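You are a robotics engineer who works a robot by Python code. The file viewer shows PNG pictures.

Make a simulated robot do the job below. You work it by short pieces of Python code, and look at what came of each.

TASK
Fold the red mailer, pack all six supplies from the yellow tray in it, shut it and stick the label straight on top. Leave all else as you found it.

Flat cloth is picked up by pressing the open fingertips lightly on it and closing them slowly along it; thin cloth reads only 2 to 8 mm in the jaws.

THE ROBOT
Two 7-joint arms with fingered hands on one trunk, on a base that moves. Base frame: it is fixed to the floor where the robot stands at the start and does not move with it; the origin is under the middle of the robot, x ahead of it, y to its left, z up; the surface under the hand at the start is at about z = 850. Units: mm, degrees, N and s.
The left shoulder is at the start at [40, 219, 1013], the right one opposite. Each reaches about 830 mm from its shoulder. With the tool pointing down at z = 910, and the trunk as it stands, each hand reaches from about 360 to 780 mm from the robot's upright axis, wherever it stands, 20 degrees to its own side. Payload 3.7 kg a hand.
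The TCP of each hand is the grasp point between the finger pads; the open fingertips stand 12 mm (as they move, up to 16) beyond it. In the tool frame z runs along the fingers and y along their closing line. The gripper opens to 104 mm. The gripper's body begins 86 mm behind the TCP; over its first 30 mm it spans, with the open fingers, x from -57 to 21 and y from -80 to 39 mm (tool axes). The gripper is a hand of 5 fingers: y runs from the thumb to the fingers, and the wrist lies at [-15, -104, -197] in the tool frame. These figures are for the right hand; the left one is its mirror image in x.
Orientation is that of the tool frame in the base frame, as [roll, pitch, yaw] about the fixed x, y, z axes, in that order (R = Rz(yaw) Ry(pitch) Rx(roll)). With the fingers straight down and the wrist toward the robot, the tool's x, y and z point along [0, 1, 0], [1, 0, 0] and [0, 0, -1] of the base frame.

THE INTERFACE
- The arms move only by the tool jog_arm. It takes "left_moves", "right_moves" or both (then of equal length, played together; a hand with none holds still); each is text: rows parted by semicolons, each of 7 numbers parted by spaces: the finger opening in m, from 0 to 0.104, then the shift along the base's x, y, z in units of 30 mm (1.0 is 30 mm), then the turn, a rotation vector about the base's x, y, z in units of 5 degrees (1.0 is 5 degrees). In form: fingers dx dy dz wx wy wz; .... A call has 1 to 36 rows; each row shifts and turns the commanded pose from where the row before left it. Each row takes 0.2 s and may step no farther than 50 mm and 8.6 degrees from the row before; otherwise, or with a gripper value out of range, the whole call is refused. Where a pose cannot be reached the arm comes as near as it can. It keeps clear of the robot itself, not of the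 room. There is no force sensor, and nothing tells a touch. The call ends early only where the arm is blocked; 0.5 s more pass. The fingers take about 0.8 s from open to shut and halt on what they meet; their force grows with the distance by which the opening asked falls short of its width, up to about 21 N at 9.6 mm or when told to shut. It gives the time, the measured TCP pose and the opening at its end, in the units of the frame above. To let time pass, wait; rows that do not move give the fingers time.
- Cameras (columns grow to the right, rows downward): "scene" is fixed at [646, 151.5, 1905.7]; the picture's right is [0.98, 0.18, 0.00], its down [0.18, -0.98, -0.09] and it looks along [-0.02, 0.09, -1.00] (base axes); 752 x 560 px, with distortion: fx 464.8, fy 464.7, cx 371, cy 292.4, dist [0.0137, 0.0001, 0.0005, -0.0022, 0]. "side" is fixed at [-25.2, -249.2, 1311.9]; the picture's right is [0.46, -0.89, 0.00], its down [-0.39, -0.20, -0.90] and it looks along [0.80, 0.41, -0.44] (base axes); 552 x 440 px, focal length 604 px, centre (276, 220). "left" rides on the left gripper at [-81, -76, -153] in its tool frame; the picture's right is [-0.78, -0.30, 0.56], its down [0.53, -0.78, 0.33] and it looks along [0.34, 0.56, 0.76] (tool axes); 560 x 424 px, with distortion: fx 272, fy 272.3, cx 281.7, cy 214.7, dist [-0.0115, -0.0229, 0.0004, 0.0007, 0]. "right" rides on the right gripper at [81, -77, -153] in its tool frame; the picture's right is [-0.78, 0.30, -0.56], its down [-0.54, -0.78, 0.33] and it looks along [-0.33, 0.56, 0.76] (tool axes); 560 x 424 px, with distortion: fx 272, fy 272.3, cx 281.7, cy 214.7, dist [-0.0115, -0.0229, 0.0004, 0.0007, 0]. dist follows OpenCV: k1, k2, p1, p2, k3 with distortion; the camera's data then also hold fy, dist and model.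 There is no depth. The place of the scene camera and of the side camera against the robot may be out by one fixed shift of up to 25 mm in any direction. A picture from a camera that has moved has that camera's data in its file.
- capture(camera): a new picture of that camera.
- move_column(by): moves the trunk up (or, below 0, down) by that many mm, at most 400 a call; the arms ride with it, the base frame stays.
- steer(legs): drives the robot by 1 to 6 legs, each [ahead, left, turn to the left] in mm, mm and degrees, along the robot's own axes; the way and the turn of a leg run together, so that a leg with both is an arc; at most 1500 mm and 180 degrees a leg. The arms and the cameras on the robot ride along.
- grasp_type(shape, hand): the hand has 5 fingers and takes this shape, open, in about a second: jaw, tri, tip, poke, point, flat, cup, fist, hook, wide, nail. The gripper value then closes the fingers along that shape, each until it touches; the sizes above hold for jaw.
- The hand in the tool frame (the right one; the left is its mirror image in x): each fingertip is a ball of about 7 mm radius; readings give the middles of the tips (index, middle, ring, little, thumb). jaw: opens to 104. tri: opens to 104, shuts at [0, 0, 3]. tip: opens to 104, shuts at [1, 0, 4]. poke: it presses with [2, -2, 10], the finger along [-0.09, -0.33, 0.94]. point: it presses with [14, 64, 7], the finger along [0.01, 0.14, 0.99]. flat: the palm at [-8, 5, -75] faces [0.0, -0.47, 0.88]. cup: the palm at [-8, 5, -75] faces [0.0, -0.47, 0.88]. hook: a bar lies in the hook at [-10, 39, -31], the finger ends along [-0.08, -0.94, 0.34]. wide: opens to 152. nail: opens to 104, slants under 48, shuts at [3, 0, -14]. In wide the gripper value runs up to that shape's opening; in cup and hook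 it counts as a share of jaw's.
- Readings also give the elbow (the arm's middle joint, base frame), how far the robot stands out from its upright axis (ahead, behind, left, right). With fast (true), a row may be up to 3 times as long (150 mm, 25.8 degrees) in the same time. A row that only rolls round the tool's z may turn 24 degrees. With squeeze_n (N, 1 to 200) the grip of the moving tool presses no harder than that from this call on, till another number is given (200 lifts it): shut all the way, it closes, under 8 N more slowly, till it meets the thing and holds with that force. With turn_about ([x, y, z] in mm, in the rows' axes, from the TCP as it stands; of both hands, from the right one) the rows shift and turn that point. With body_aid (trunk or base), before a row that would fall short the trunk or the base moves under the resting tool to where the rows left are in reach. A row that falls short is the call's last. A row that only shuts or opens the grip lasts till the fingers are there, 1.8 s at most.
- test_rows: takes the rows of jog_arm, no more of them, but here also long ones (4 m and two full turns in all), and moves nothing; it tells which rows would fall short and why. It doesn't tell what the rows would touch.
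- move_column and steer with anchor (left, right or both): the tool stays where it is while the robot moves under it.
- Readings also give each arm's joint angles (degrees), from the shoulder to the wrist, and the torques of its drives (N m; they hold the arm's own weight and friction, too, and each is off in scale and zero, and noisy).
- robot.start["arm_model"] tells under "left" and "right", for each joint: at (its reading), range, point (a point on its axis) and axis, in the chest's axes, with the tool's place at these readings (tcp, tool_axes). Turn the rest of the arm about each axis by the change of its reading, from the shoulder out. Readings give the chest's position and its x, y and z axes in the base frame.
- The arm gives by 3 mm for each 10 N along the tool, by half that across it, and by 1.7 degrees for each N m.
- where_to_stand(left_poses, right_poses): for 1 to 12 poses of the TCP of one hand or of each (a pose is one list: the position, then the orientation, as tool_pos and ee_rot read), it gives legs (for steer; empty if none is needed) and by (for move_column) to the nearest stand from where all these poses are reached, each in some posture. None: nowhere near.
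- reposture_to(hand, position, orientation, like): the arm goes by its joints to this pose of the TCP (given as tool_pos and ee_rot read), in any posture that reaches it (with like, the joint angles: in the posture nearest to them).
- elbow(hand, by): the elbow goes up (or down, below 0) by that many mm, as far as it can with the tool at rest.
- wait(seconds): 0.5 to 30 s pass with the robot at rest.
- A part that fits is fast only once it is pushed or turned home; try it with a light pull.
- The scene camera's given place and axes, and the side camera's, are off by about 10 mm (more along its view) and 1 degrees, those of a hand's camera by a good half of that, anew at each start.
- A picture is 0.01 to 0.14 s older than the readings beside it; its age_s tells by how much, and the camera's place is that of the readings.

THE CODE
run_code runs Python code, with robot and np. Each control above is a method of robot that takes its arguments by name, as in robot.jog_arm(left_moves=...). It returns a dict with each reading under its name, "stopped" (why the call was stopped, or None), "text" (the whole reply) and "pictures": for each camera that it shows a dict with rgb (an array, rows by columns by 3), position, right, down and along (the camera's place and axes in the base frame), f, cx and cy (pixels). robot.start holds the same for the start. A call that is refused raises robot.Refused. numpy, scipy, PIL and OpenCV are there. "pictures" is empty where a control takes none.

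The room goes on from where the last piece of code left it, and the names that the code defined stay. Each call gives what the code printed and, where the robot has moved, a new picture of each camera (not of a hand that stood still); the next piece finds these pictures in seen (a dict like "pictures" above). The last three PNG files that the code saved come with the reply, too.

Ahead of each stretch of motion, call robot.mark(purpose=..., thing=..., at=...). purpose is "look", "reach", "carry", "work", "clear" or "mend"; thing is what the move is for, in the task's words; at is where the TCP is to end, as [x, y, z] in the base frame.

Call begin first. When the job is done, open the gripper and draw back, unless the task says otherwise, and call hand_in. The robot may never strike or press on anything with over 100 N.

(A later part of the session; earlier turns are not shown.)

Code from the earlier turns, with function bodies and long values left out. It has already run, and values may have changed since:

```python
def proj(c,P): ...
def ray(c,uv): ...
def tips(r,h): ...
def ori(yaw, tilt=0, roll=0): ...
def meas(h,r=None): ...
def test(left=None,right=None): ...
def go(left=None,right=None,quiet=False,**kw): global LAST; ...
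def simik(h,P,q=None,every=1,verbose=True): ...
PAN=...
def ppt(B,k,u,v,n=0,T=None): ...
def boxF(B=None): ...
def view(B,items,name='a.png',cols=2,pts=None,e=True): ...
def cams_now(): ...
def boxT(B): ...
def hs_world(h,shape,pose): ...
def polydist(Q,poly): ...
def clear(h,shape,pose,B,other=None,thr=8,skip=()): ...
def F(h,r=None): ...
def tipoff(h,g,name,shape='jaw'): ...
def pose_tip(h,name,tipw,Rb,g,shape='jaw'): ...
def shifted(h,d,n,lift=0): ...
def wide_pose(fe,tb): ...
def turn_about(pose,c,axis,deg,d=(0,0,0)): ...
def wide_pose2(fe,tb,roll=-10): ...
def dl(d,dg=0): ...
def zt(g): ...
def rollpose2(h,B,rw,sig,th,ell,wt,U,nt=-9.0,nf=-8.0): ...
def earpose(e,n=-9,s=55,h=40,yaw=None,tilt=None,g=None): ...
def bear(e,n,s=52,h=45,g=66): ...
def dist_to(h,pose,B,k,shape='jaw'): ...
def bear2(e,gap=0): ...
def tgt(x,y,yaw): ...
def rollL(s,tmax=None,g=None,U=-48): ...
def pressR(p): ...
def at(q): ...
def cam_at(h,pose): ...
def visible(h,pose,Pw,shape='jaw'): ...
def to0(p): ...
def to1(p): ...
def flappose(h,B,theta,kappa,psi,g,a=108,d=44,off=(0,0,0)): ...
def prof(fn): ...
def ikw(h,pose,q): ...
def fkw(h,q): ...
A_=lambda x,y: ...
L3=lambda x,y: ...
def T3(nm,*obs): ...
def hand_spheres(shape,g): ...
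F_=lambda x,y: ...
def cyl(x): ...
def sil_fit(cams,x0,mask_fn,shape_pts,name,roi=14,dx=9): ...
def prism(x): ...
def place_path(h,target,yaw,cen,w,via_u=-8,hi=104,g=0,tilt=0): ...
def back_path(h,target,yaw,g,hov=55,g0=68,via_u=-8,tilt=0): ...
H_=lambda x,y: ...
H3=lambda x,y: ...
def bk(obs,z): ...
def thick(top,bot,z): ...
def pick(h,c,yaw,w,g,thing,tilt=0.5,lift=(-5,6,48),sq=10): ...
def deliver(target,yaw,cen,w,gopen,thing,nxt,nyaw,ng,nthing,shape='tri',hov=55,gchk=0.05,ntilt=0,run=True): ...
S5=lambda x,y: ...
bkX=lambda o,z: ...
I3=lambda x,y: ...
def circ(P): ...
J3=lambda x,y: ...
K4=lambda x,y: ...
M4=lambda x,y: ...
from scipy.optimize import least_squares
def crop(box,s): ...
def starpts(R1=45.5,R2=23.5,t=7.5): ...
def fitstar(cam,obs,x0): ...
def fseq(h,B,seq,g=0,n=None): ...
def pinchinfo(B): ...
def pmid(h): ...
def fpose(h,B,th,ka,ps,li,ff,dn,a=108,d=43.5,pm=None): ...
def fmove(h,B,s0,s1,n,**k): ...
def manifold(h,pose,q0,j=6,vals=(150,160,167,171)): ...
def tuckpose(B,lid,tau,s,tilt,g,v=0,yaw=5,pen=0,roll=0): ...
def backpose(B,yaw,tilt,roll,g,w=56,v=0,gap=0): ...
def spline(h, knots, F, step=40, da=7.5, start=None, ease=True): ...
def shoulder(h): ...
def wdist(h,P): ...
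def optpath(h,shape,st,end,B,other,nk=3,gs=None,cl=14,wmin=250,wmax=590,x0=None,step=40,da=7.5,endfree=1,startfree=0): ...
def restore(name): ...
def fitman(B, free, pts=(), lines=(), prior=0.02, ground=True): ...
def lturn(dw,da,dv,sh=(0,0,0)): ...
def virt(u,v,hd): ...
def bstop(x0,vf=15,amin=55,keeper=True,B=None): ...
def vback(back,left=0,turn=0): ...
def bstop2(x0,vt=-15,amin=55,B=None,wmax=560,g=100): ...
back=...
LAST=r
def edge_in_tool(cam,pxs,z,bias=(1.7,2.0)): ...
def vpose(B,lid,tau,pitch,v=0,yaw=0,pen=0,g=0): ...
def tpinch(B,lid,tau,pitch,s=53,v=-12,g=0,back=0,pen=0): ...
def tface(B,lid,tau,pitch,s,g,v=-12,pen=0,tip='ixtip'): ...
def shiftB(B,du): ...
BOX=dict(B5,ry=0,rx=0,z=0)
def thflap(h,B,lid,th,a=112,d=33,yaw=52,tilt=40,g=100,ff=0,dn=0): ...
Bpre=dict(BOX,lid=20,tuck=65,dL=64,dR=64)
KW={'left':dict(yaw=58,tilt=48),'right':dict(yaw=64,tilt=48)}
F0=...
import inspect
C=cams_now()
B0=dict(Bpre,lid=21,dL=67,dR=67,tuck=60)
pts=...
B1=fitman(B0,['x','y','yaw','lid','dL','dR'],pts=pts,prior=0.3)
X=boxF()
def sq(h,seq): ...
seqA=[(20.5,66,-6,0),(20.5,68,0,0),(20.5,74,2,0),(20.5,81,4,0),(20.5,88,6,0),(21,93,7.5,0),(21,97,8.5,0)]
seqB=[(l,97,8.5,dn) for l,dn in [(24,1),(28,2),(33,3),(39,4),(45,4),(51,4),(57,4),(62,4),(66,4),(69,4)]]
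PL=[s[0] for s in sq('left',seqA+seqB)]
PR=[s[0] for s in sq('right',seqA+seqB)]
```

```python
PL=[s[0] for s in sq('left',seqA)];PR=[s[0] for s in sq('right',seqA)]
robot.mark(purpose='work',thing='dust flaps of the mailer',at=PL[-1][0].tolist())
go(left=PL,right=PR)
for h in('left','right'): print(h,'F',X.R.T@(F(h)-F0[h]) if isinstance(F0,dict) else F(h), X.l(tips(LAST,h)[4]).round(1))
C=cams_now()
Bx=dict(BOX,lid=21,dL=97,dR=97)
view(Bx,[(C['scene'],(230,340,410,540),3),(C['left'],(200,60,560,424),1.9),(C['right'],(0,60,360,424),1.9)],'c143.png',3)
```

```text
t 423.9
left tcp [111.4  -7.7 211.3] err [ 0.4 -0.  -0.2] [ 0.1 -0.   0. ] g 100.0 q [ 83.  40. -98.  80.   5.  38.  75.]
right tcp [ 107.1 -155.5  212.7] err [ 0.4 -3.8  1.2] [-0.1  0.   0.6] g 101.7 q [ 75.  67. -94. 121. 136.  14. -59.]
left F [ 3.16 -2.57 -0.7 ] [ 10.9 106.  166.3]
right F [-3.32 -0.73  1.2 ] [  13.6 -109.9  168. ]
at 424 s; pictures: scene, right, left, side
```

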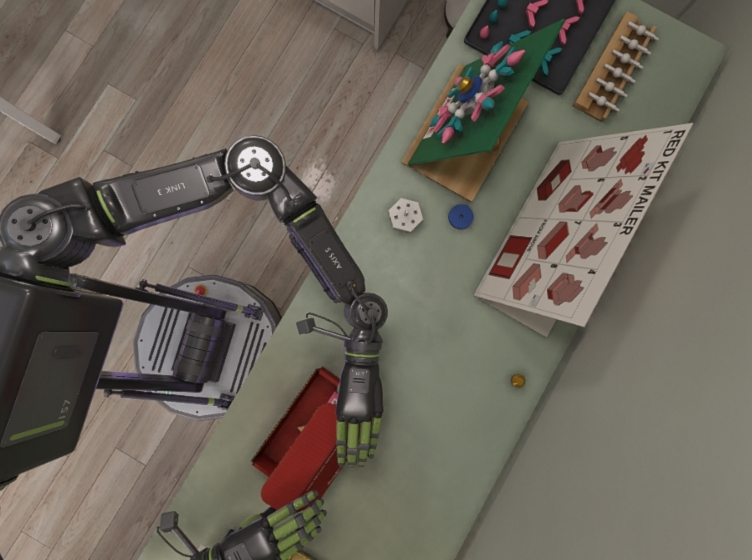

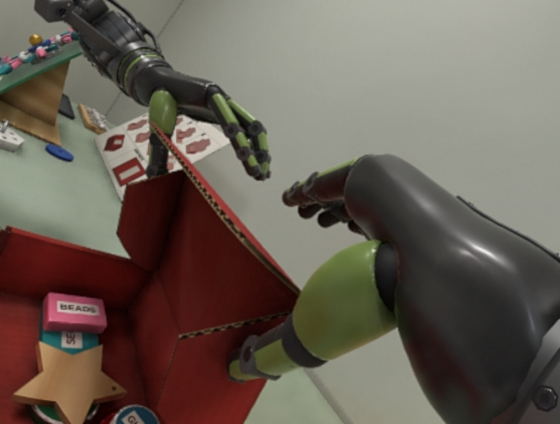

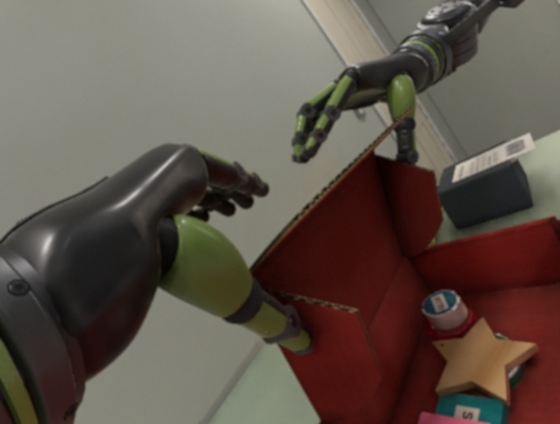

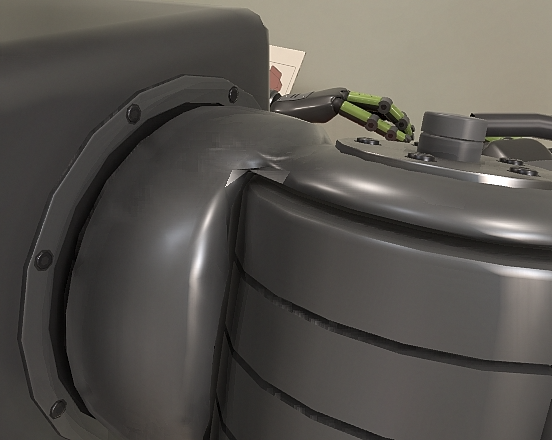

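View /workdir/runs/start0/c143.png

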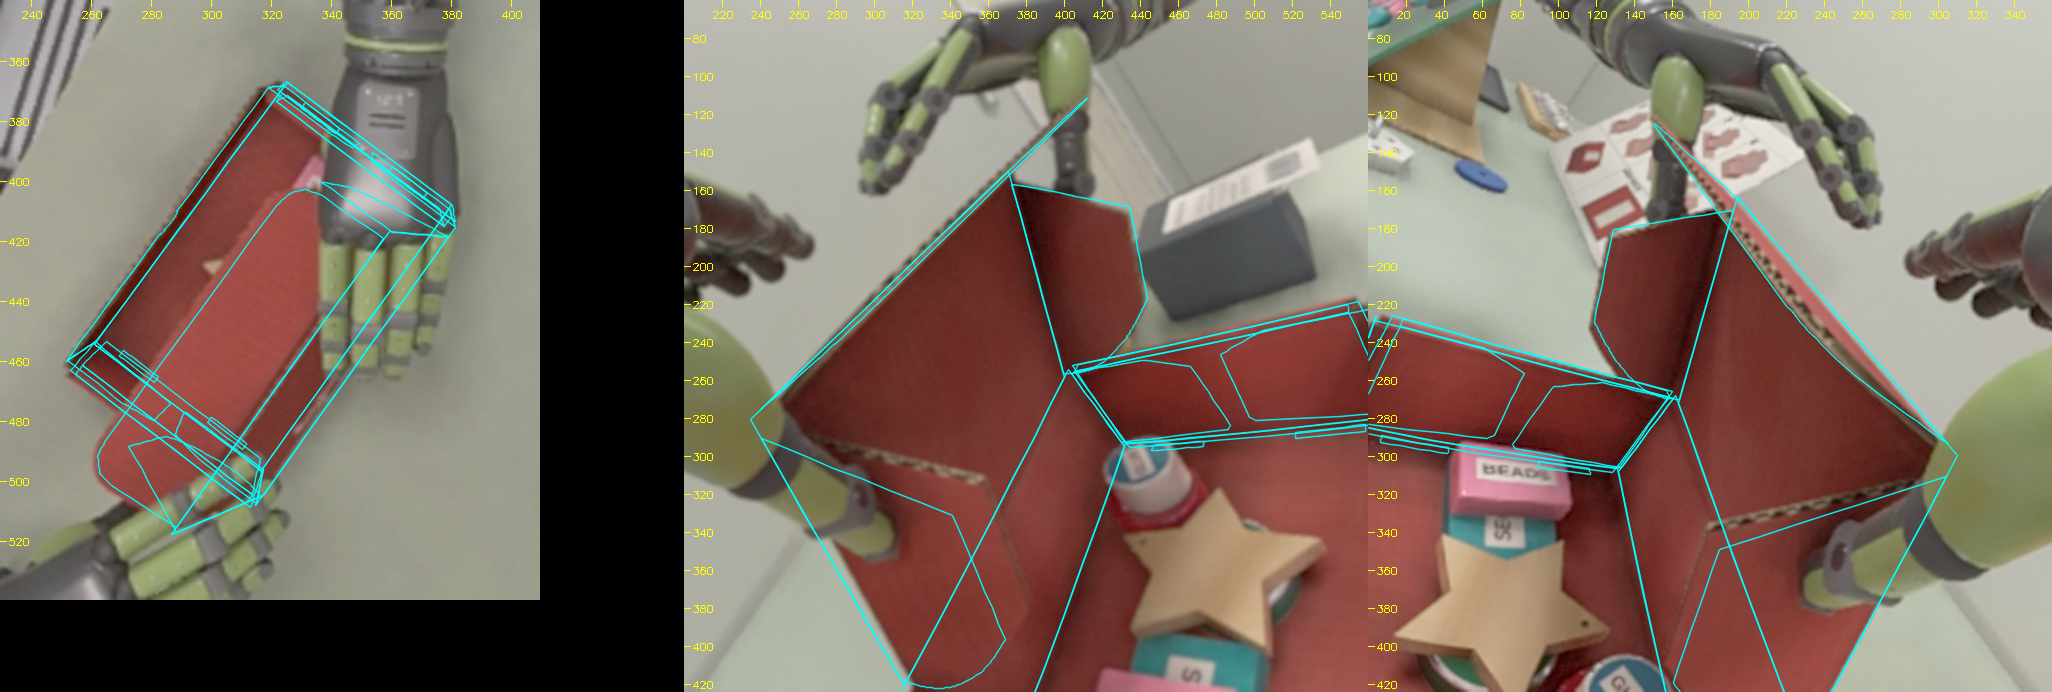

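```python
pts=[(C['left'],'dL',269.2,169.2,(358,313)),(C['left'],'dL',213.5,169.2,(381,378)),(C['left'],'lid',297.6,-107.4,(371,150)),(C['left'],'dR',269.2,-169.2,(435,169)),(C['left'],'dR',213.5,-169.2,(443,217)),
(C['right'],'dR',269.2,-169.2,(179,337)),(C['right'],'dL',269.2,169.2,(128,182)),(C['right'],'dL',213.5,169.2,(116,231))]
B1=fitman(Bx,['lid','dL','dR'],pts=pts,prior=0.05)
B2=fitman(Bx,['x','y','yaw','lid','dL','dR'],pts=pts,prior=0.1)
for h,k in(('left','dL'),('right','dR')):
    R,t=boxT(B1)[k]; print(h,((tips(LAST,h)[4]-t)@R).round(1))
view(B1,[(C['left'],(230,90,520,424),3.2),(C['right'],(40,90,330,424),3.2)],'c144.png',2)
```

```text
{'lid': (22.0, 0.3), 'dL': (108.5, 0.6), 'dR': (103.0, 1.7)} [-7.3  1.4 -6.5  0.2  1.3 -0.9 -1.1  2.9 -0.7  4.4 -0.8  2.7  2.6  4.3  5.4  4.6]
{'x': (74.4, 0.7), 'y': (-79.5, 1.6), 'yaw': (1.0, 0.3), 'lid': (20.7, 0.3), 'dL': (108.8, 1.7), 'dR': (101.8, 1.5)} [-2.4 -1.7  0.2  0.8 -0.2 -1.  -0.8  0.2  0.9  2.2 -0.1  0.4 -1.6 -0.1 -0.1  0.8]
left [259.9 138.7  -9. ]
right [ 260.6 -135.5   -9. ]
at 424 s; pictures: c144.png
```

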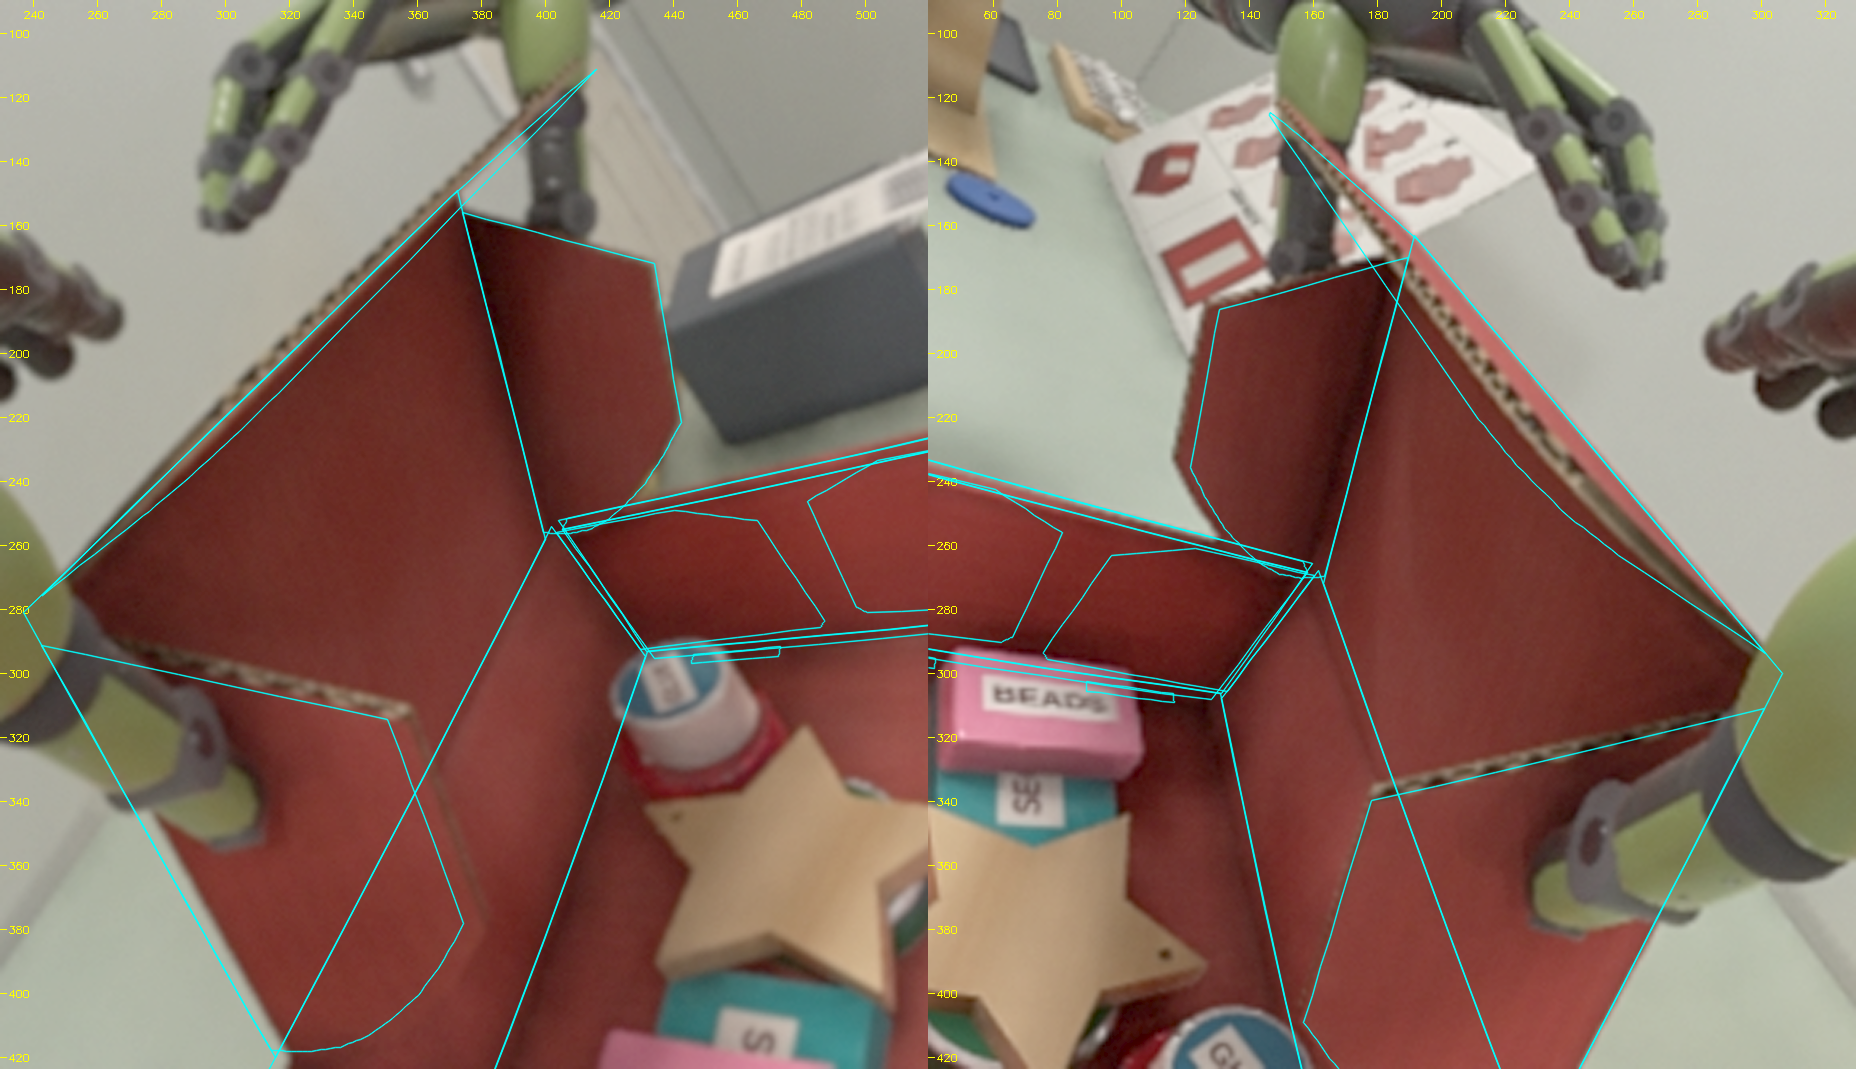

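```python
def tri2(obs):
    A=np.zeros((3,3));b=np.zeros(3)
    for c,q in obs:
        d=ray(c,*q) if len(inspect.signature(ray).parameters)>=3 else ray(c,q)
        d=np.array(d[1] if isinstance(d,tuple) else d,float).ravel(); d/=np.linalg.norm(d); M=np.eye(3)-np.outer(d,d); A+=M; b+=M@np.array(c['position'])
    p=np.linalg.solve(A,b); return p,[np.round(proj(c,p)-q,1) for c,q in obs]
for n,o in dict(glue=[(C['left'],(438,302)),(C['right'],(203,421))],beads=[(C['left'],(420,413)),(C['right'],(106,324))]).items():
    p,e=tri2(o); print(n,X.l(p).round(),e)
```

```text
glue [ 62. -73.  43.] [array([-20.6,  -9.7]), array([-28.1,  13.8])]
beads [28. 56. 28.] [array([0.5, 0.2]), array([ 0.4, -0.1])]
at 424 s; pictures: none, as the robot has not moved
```

```python
p,e=tri2([(C['left'],(438,302)),(C['right'],(156,421))]); G=X.l(p); print(G.round(),e)
for q in [(47,293),(100,297),(106,324),(43,322)]:
    print('beads',X.l(back(C['right'],[q],850+28)[0]).round())
for th in(96,100,104,108):
    for lid in(45,57,69,90):
        b=dict(BOX,lid=lid,dL=th,dR=th); T=boxT(b)
        # glue cap rim + body
        A=np.linspace(0,2*np.pi,40); rim=np.r_[np.c_[G[0]+12*np.cos(A),G[1]+12*np.sin(A),np.full(40,G[2])],np.c_[G[0]+20*np.cos(A),G[1]+20*np.sin(A),np.full(40,G[2]-20)]]
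        d=polydist((X.w(rim)-T['dR'][1])@T['dR'][0],PAN['dR'][1]).min()
        print(th,lid,'glue clr',round(d-1.5),'low corner',X.l(ppt(b,'dL',213.5,169.2)).round(),X.l(ppt(b,'dL',269.2,169.2)).round())
```

```text
[ 42. -61.  41.] [array([-6.2, -2.1]), array([-8.1,  4.2])]
Traceback (most recent call last):
  File "code279", line 3, in <module>
    print('beads',X.l(back(C['right'],[q],850+28)[0]).round())
                      ~~~~^^^^^^^^^^^^^^^^^^^^^^^
TypeError: 'int' object is not callable
at 424 s; pictures: none, as the robot has not moved
```

```python
def back(c,uv,z):
    D=ray(c,uv); o=np.array(c['position'],float); return o+D*((z-o[2])/D[:,2])[:,None]
for q in [(47,293),(100,297),(106,324),(43,322)]:
    print('beads',X.l(back(C['right'],[q],850+28)[0]).round())
for z in (40,45,50,55,60): print(z,X.l(back(C['left'],[(438,302)],850+z)[0]).round(),X.l(back(C['right'],[(156,421)],850+z)[0]).round())
G=np.array([42,-63,52.])
for th in(96,100,104,108):
    for lid in(57,69,90):
        b=dict(BOX,lid=lid,dL=th,dR=th); T=boxT(b)
        A=np.linspace(0,2*np.pi,40); rim=np.r_[np.c_[G[0]+12*np.cos(A),G[1]+12*np.sin(A),np.full(40,G[2])],np.c_[G[0]+20*np.cos(A),G[1]+20*np.sin(A),np.full(40,G[2]-20)]]
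        d=polydist((X.w(rim)-T['dR'][1])@T['dR'][0],PAN['dR'][1]).min()
        print(th,lid,'glue clr',round(d-1.5),'low corner',X.l(ppt(b,'dL',213.5,169.2)).round(),X.l(ppt(b,'dL',269.2,169.2)).round())
```

```text
beads [-28.  88.  28.]
beads [23. 95. 28.]
beads [27. 55. 28.]
beads [-30.  50.  28.]
40 [ 35. -58.  40.] [ 50. -58.  40.]
45 [ 31. -53.  45.] [ 47. -61.  45.]
50 [ 27. -47.  50.] [ 43. -64.  50.]
55 [ 23. -41.  55.] [ 40. -67.  55.]
60 [ 19. -36.  60.] [ 36. -70.  60.]
96 57 glue clr 26 low corner [ -9. 101.  59.] [-55. 101.  91.]
96 69 glue clr 23 low corner [ -5. 101.  41.] [-56. 101.  63.]
96 90 glue clr 17 low corner [ 12. 101.  13.] [-44. 101.  15.]
100 57 glue clr 24 low corner [-9. 97. 60.] [-55.  97.  92.]
100 69 glue clr 21 low corner [-5. 97. 42.] [-56.  97.  64.]
100 90 glue clr 14 low corner [12. 97. 13.] [-44.  97.  15.]
104 57 glue clr 22 low corner [-9. 92. 61.] [-54.  92.  93.]
104 69 glue clr 19 low corner [-4. 92. 43.] [-56.  92.  64.]
104 90 glue clr 11 low corner [12. 92. 14.] [-44.  92.  16.]
108 57 glue clr 19 low corner [-8. 88. 62.] [-53.  88.  94.]
108 69 glue clr 18 low corner [-4. 88. 44.] [-55.  88.  65.]
108 90 glue clr 8 low corner [12. 88. 16.] [-44.  88.  18.]
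at 424 s; pictures: none, as the robot has not moved
```

```python
seqB=[(l,97,f,dn) for l,f,dn in [(23,8.3,0.3),(27,8,0.6),(33,7.7,1),(40,7.5,1),(47,7.5,1),(54,7.5,1),(60,7.5,1),(65,7.5,1),(68,7.5,1)]]
PL=[s[0] for s in sq('left',seqB)];PR=[s[0] for s in sq('right',seqB)]
robot.mark(purpose='work',thing='lid of the mailer',at=PL[-1][0].tolist())
go(left=PL,right=PR)
for h in('left','right'): print(h,'F',X.R.T@(F(h)-F0[h]), X.l(tips(LAST,h)[4]).round(1))
C=cams_now()
Bx=dict(BOX,lid=68,dL=104,dR=102)
view(Bx,[(C['scene'],(220,340,400,540),2.8),(C['left'],(200,60,560,424),1.9),(C['right'],(0,60,360,424),1.9)],'c145.png',3)
```

```text
t 426.6
left tcp [ 63.1  -6.7 129.7] err [-0.2 -0.3 -0.6] [ 0.1  0.2 -0.1] g 101.1 q [ 70.  44. -95.  84.   6.  37.  63.]
right tcp [  58.8 -154.2  131.7] err [-0.1 -1.9  1.4] [0.3 0.1 0.6] g 93.2 q [ 58.  65. -93. 123. 116.  23. -52.]
left F [ 2.   -1.13 -0.7 ] [-37.3 105.1  84.8]
right F [-1.28 -3.08  0.  ] [ -36.2 -104.2   89.6]
at 427 s; pictures: scene, right, left, side
```

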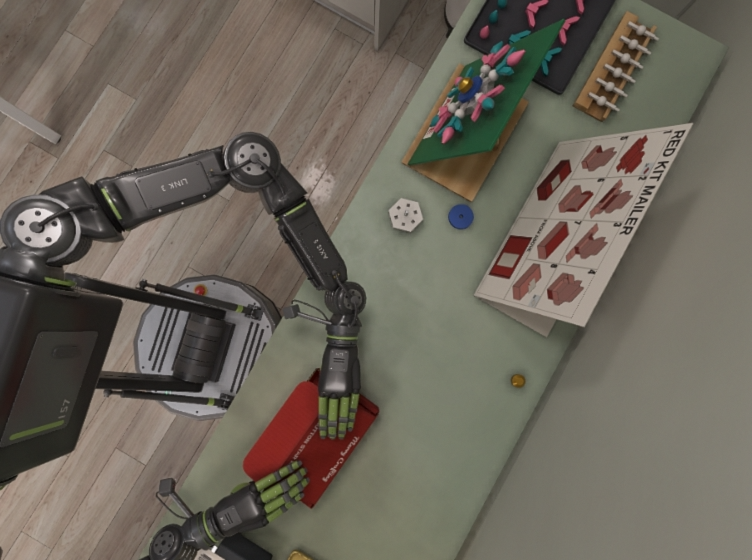

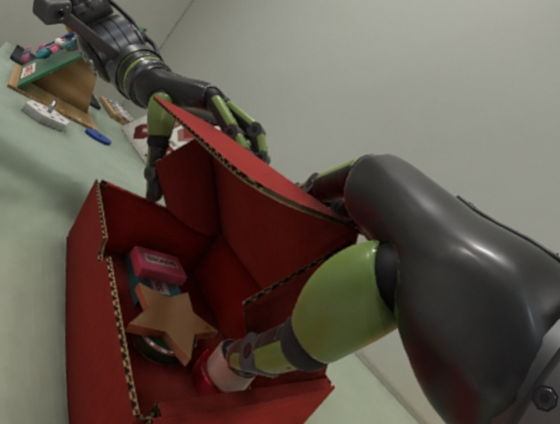

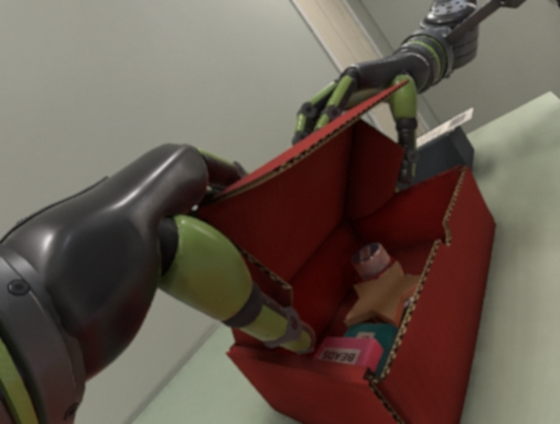

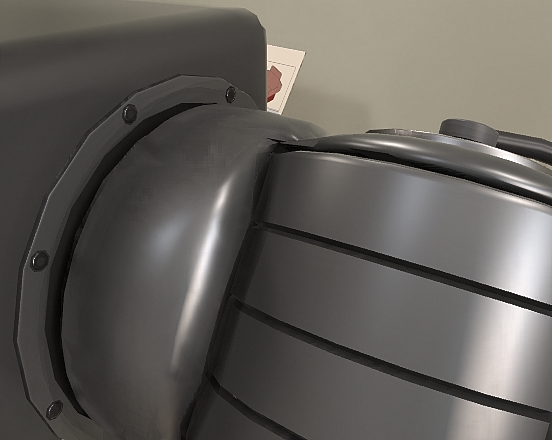

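```python
view(None,[(C['left'],(170,50,510,424),2.8),(C['right'],(50,50,390,424),2.8)],'c146.png',2)
view(dict(Bx,lid=48,dL=88,dR=88),[(C['scene'],(220,340,400,540),4.5)],'c147.png',1)
```

```text
at 427 s; pictures: c146.png, c147.png
```

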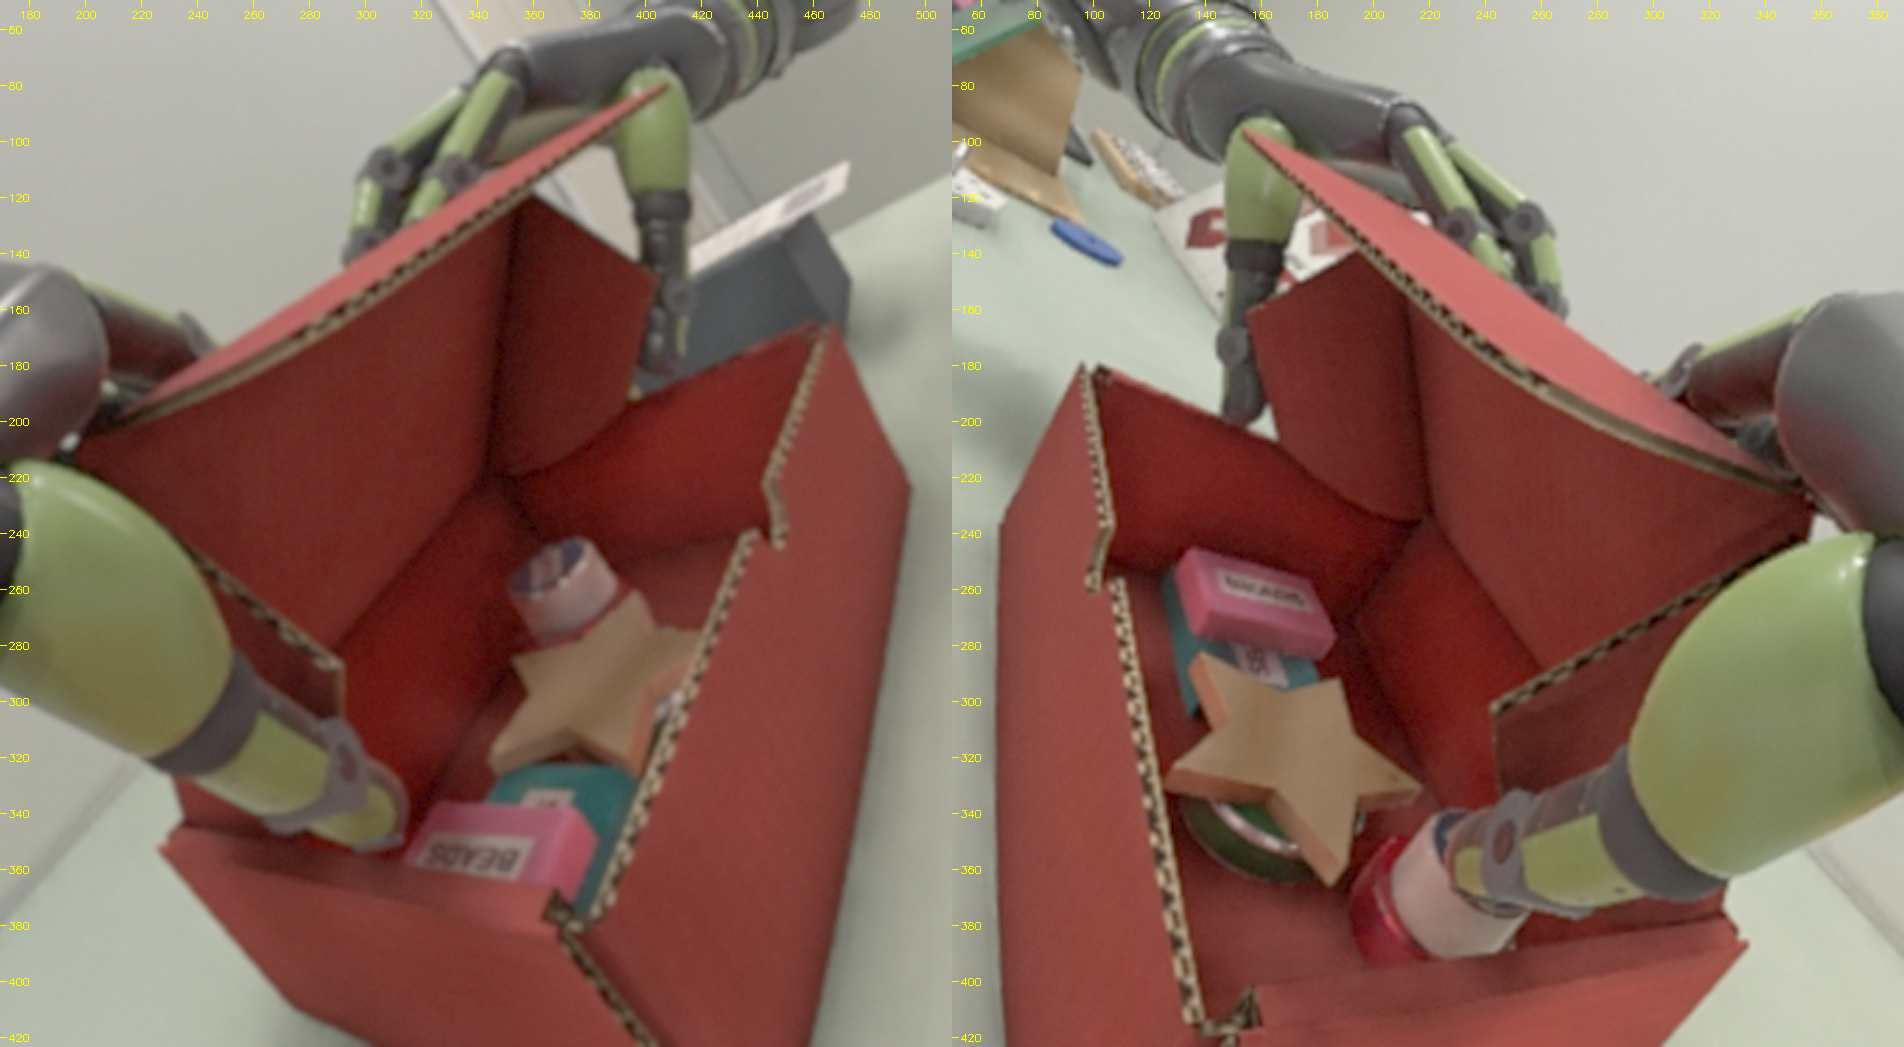

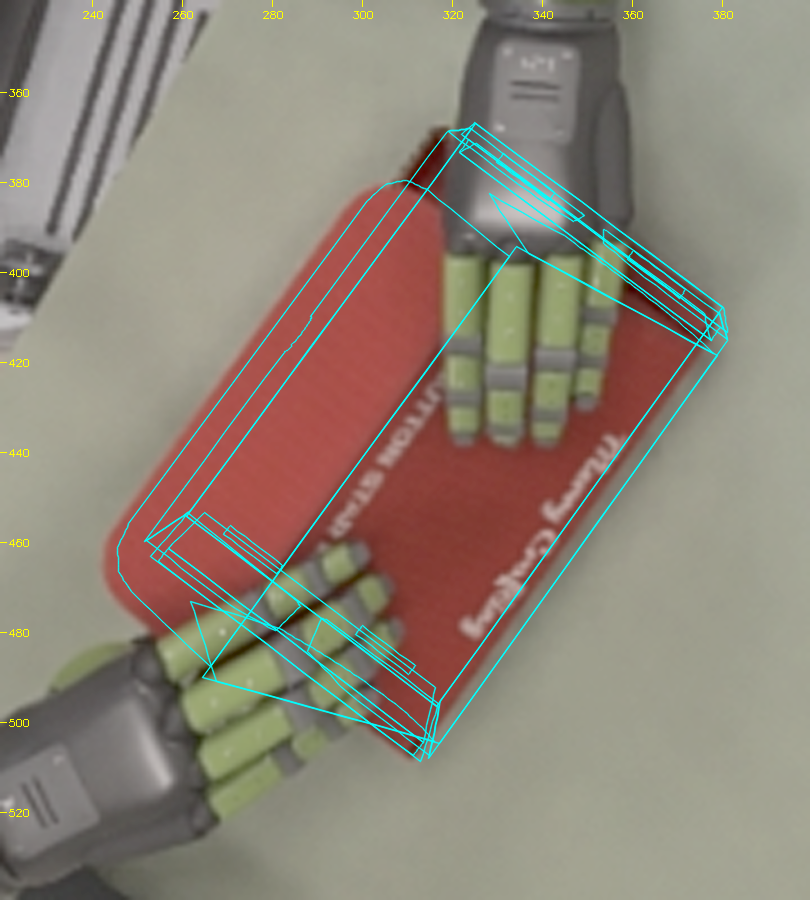

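```python
print(PAN['fw'][1],PAN['oL'][1],PAN['sL'][1])
pts=[(C['left'],'dL',269.2,169.2,(292,288)),(C['left'],'dR',269.2,-169.2,(403,151)),(C['left'],'dR',289.5,-107.4,(356,119)),
(C['right'],'dR',269.2,-169.2,(243,302)),(C['right'],'dL',269.2,169.2,(156,161)),
(C['left'],'base',-77.2,-118.8,(494,223)),(C['right'],'base',-77.2,118.8,(67,236))]
B1=fitman(dict(BOX,lid=48,dL=90,dR=90),['x','y','yaw','lid','dL','dR'],pts=pts,prior=0.05)
view(B1,[(C['left'],(170,50,510,424),2.8),(C['right'],(50,50,390,424),2.8)],'c148.png',2)
for h in('left','right'):
    print(h,np.round(LAST[h+'_fingertips'])); print(X.l(tips(LAST,h)).round())
    T=boxT(B1); print('lid coords',((tips(LAST,h)-T['lid'][1])@T['lid'][0]).round())
    print(clear(h,'jaw',(*meas(h),0.1),B1,thr=12))
```

```text
[(-77.2, 115.7), (-147.7, 115.7), (-147.7, 10), (-144, 9.5), (-139.5, 6), (-138, 0), (-139.5, -6), (-144, -9.5), (-147.7, -10), (-147.7, -115.7), (-77.2, -115.7)] [(-77.6, 118.8), (-77.6, 189.7), (77.6, 189.7), (77.6, 118.8)] [(-73.3, 189.7), (-73.3, 197.2), (73.3, 197.2), (73.3, 189.7)]
{'x': (76.4, 0.6), 'y': (-81.2, 1.6), 'yaw': (0.4, 0.3), 'lid': (46.5, 0.3), 'dL': (93.4, 1.7), 'dR': (102.1, 1.5)} [-1.  -0.5 -1.  -0.3 -2.6 -3.3 -2.8  0.5 -1.6  2.7 -0.7 -1.  -0.3  0.1]
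left [[ -7.  57.   3.]
 [ 12.  57.   4.]
 [ 28.  58.  -0.]
 [ 42.  53. -16.]
 [ -0. -58.   2.]]
[[ -1.  36. 170.]
 [ 15.  45. 169.]
 [ 27.  56. 173.]
 [ 31.  76. 180.]
 [-37. 105.  85.]]
lid coords [[272.  37. -14.]
 [260.  45. -24.]
 [254.  56. -36.]
 [256.  76. -44.]
 [235. 106.  71.]]
{'lid': (-1, 'ix1'), 'tuck': (-1, 'ix1'), 'eFL': (10, 'thtip'), 'dL': (-2, 'th2'), 'oL': (10, 'thtip'), 'sL': (5, 'thtip'), 'iL': (6, 'thtip')}
right [[  6.  56.   4.]
 [-11.  57.   3.]
 [-28.  58.   0.]
 [-43.  56. -18.]
 [  1. -54.   3.]]
[[  -9.  -35.  171.]
 [   7.  -42.  172.]
 [  22.  -51.  175.]
 [  29.  -71.  185.]
 [ -36. -104.   90.]]
lid coords [[ 278.  -34.   -8.]
 [ 268.  -41.  -20.]
 [ 259.  -51.  -33.]
 [ 262.  -71.  -45.]
 [ 240. -103.   69.]]
{'lid': (-3, 'ix1'), 'tuck': (-2, 'ix1'), 'eFR': (11, 'thtip'), 'dR': (6, 'thtip'), 'oR': (11, 'thtip'), 'sR': (7, 'thtip'), 'iR': (8, 'thtip')}
at 427 s; pictures: c148.png
```

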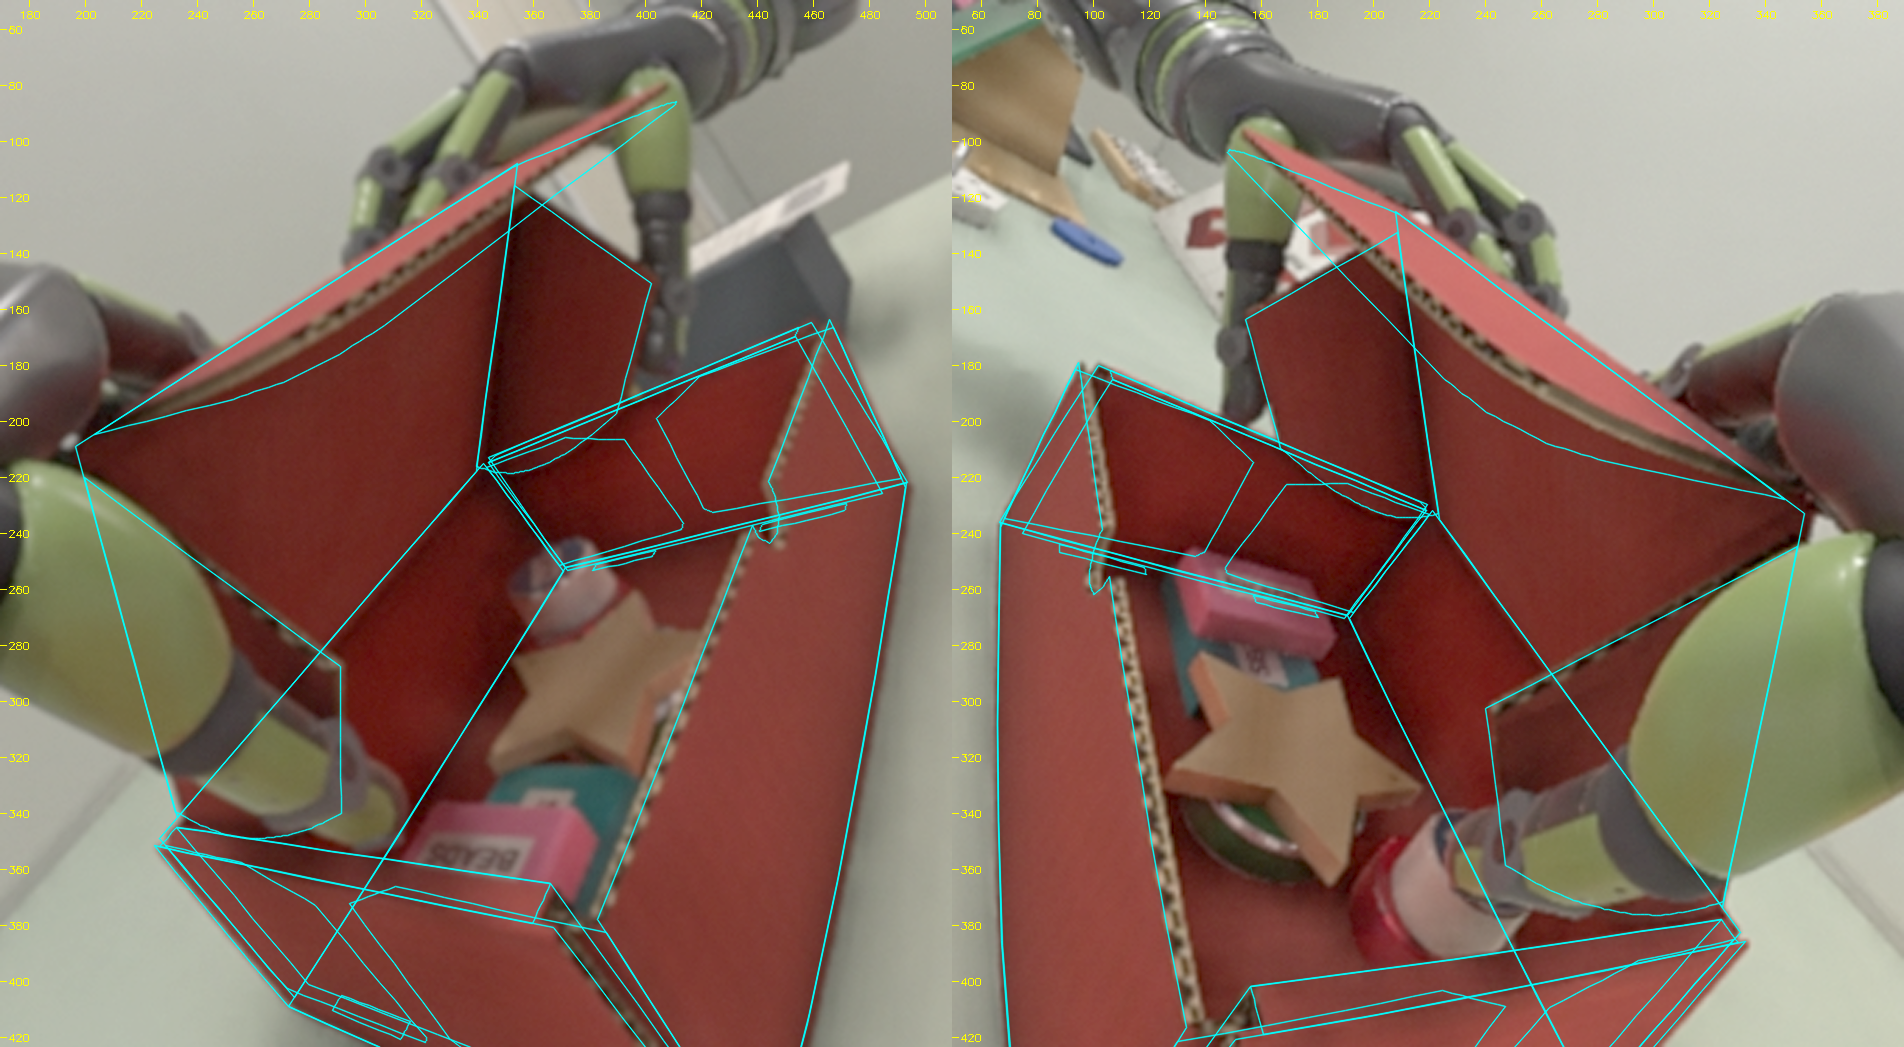

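```python
BOX.update(x=78.2,y=-80.8,yaw=0.0,lid=46.5,tuck=54,dL=92,dR=96); X=boxF()
def lidpress(h,B,lid,a,v,yaw,tilt,g,n=-8.5,roll=0):
    b=dict(B,lid=lid,dL=89,dR=89)
    return pose_tip(h,'ixtip',ppt(b,'lid',147.7+a,v,n),ori(yaw,tilt,roll),g),b
def tuck_from(h,pose,b):
    # tuck angle at which the thumb tip just touches, and where
    Q,r,nm=hs_world(h,'jaw',pose); i=nm.index('thtip'); R,t=boxT(b)['lid']; q=(Q[i]-t)@R; x,z=q[0]-297.6,q[2]
    d=np.hypot(x,z); return np.degrees(np.arctan2(z,x)+np.arcsin(8.5/d)),np.sqrt(d*d-8.5**2)
for a,g in((122,50),(126,46)):
  for lid,tilt in((58,0),(58,5),(58,15),(58,25),(58,33),(64,39),(70,45),(73,48)):
    p,b=lidpress('left',BOX,lid,a,-2,0,tilt,g); tau,s=tuck_from('left',p,b); b['tuck']=tau
    print(a,g,lid,tilt,'tau %.0f s %.0f'%(tau,s),'tip',X.l(ppt(b,'tuck',362.8,0)).round()[[0,2]],wdist('left',[p]),clear('left','jaw',p,b,thr=6,skip=('thtip','ixtip','midtip')),clear('left','jaw',p,b,thr=6).get('fw'))
view(BOX,[(C['left'],(170,50,510,424),2.0),(C['right'],(50,50,390,424),2.0),(C['scene'],(220,340,400,540),3)],'c149.png',3)
```

```text
122 50 58 0 tau 59 s 36 tip [-104.  128.] [372] {'lid': (4, 'ringtip'), 'tuck': (6, 'th2')} None
122 50 58 5 tau 67 s 38 tip [-99. 121.] [356] {'lid': (3, 'ringtip'), 'tuck': (6, 'th2')} None
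122 50 58 15 tau 81 s 42 tip [-89. 108.] [332] {'lid': (3, 'ringtip'), 'tuck': (6, 'th2')} None
122 50 58 25 tau 93 s 46 tip [-78. 100.] [317] {'lid': (3, 'ringtip'), 'tuck': (6, 'th2')} None
122 50 58 33 tau 102 s 50 tip [-69.  95.] [314] {'lid': (2, 'ringtip'), 'tuck': (6, 'th2')} None
122 50 64 39 tau 102 s 50 tip [-71.  80.] [317] {'lid': (2, 'ringtip'), 'tuck': (6, 'th2')} None
122 50 70 45 tau 102 s 50 tip [-71.  64.] [327] {'fw': (5, 'th2'), 'lid': (2, 'ringtip'), 'tuck': (6, 'th2')} (5, 'thtip')
122 50 73 48 tau 102 s 50 tip [-70.  56.] [335] {'fw': (-1, 'th2'), 'lid': (2, 'ringtip'), 'tuck': (6, 'th2')} (-1, 'th2')
126 46 58 0 tau 56 s 35 tip [-105.  131.] [371] {'lid': (4, 'ringtip')} None
126 46 58 5 tau 64 s 36 tip [-101.  123.] [355] {'lid': (3, 'ringtip')} None
126 46 58 15 tau 78 s 39 tip [-91. 110.] [330] {'lid': (3, 'ringtip'), 'tuck': (6, 'th2')} None
126 46 58 25 tau 91 s 43 tip [-80. 101.] [315] {'lid': (3, 'ringtip'), 'tuck': (6, 'th2')} None
126 46 58 33 tau 100 s 46 tip [-71.  96.] [311] {'lid': (2, 'ringtip'), 'tuck': (6, 'th2')} None
126 46 64 39 tau 100 s 46 tip [-73.  80.] [313] {'lid': (2, 'ringtip'), 'tuck': (6, 'th2')} None
126 46 70 45 tau 100 s 46 tip [-73.  64.] [324] {'lid': (2, 'ringtip'), 'tuck': (6, 'th2')} None
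126 46 73 48 tau 100 s 46 tip [-72.  57.] [332] {'fw': (1, 'th2'), 'lid': (2, 'ringtip'), 'tuck': (6, 'th2')} (1, 'th2')
at 427 s; pictures: none, as the robot has not moved
```

View /workdir/runs/start0/c149.png

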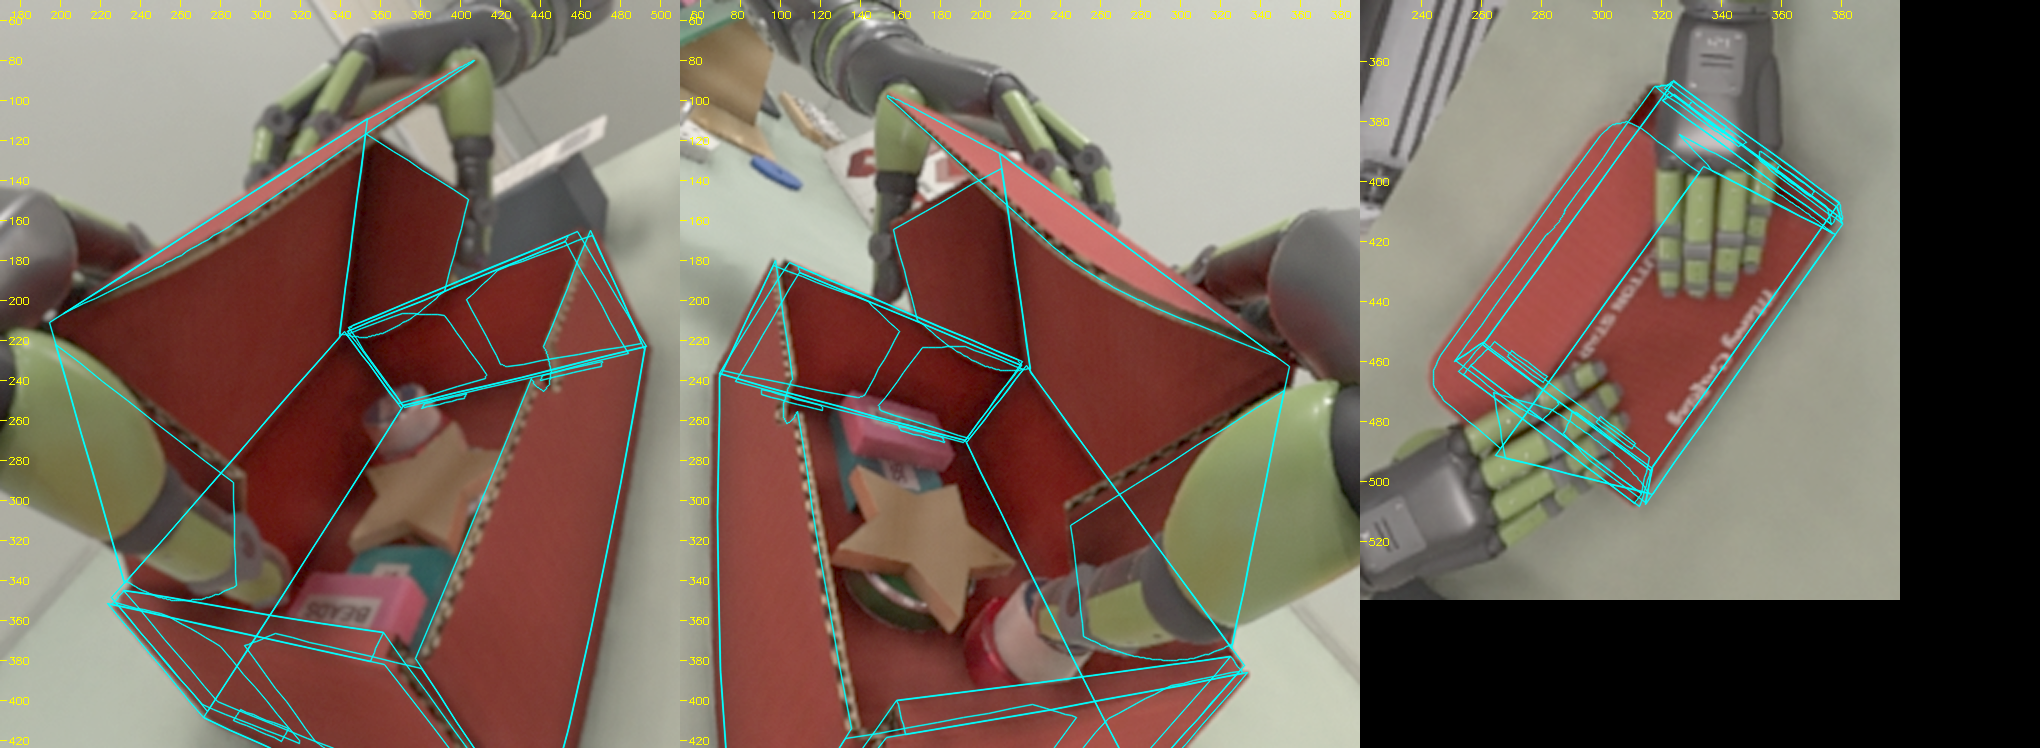

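```python
BOX.update(tuck=55)
VL=-10; AL=126; GL=45
def lpose(lid,tilt,n=-8.5,B=None):
    B=BOX if B is None else B
    p,b=lidpress('left',B,lid,AL,VL,0,tilt,GL,n); b['tuck']=max(55,tuck_from('left',p,b)[0]) if n>-10 else 55
    return p,b
Lset=[lpose(58,2),lpose(58,18),lpose(58,35),lpose(72,49)]
def bstop3(x0,vt,wt=48,g=100,wmax=555,R0=None):
    S=shoulder('right'); o=np.array([-15,-104,-197.]); Ts=[boxT(b) for _,b in (Lset[0],Lset[-1])]; LH=[hs_world('left','jaw',p) for p,_ in Lset]
    def mk(x): return (X.w(x[:3]),X.R@ori(*x[3:6]),g/1000)
    def f(x):
        p=mk(x); Q,rad,nm=hs_world('right','jaw',p); T=Ts[0]; th=nm.index('thtip'); Lb=(Q-T['bw'][1])@T['bw'][0]
        r=[3*(Lb[th,2]+1.5+rad[th]),0.5*(Lb[th,0]-77.2-wt),0.25*(Lb[th,1]-vt)]
        cl=np.array([0 if n=='thtip' else (3 if n=='th2' else 14) for n in nm])
        for k in('bw','lid','oR','sR','dR'): r+=list(np.maximum(cl-(polydist((Q-T[k][1])@T[k][0],PAN[k][1])-rad),0))
        for Q2,r2,_ in LH: r+=list(np.maximum(30-(np.linalg.norm(Q[:,None]-Q2,axis=-1)-rad[:,None]-r2).min(1),0))
        r+=list(np.maximum(25-(Q[:,2]-850-rad),0)); r+=[0.5*max(np.linalg.norm(p[0]+p[1]@o-S)-wmax,0),0.05*(x[4]-35),0.05*x[5],0.05*(x[3]-80)]
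        return np.array(r)
    s=least_squares(f,x0,x_scale=10,max_nfev=60); p=mk(s.x); Q,rad,nm=hs_world('right','jaw',p)
    q,ep,ea,el,wr=simik('right',[p],q=LAST['right_joint angles'],verbose=False)[0]
    print(s.x.round(),round(s.cost,1),{n:X.l(Q[nm.index(n)]).round().tolist() for n in('ixtip','thtip','th2','cam','wristtip')},q.round(),round(ep),wdist('right',[p]),clear('right','jaw',p,Lset[0][1],other=('left','jaw',Lset[0][0]),thr=30))
    return p
BS={}
for vt in(-10,-25):
    for g in(100,60): BS[vt,g]=bstop3([90,28,92,85,35,0],vt,g=g)
```

```text
[136.  20.  56.  39.   7.  45.] 6.9 {'ixtip': [180.0, 57.0, 63.0], 'thtip': [88.0, -11.0, 49.0], 'th2': [100.0, -20.0, 64.0], 'cam': [89.0, -80.0, 222.0], 'wristtip': [127.0, -170.0, 174.0]} [ 60.  28. -70.  57. 114. -34.  -4.] 0 [555] {'bw': (0, 'thtip'), 'lid': (12, 'th2')}
[117.  12.  58.  38. -11.  24.] 35.9 {'ixtip': [140.0, 41.0, 51.0], 'thtip': [89.0, -13.0, 62.0], 'th2': [94.0, -19.0, 81.0], 'cam': [74.0, -11.0, 251.0], 'wristtip': [127.0, -106.0, 248.0]} [ 80.  23. -96.  57. 105. -45.  13.] 0 [556] {'bw': (1, 'thtip'), 'lid': (2, 'th2')}
[135.   7.  57.  42.   8.  45.] 6.2 {'ixtip': [176.0, 46.0, 65.0], 'thtip': [88.0, -26.0, 49.0], 'th2': [100.0, -34.0, 64.0], 'cam': [88.0, -95.0, 222.0], 'wristtip': [131.0, -183.0, 174.0]} [ 58.  29. -66.  57. 114. -37.  -8.] 0 [555] {'bw': (0, 'thtip'), 'lid': (12, 'th2')}
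[117.  -3.  57.  38. -13.  24.] 33.5 {'ixtip': [138.0, 27.0, 49.0], 'thtip': [89.0, -27.0, 62.0], 'th2': [94.0, -34.0, 81.0], 'cam': [77.0, -24.0, 251.0], 'wristtip': [132.0, -118.0, 248.0]} [ 79.  24. -95.  57. 106. -48.  11.] 0 [556] {'bw': (1, 'thtip'), 'lid': (2, 'th2')}
at 427 s; pictures: none, as the robot has not moved
```

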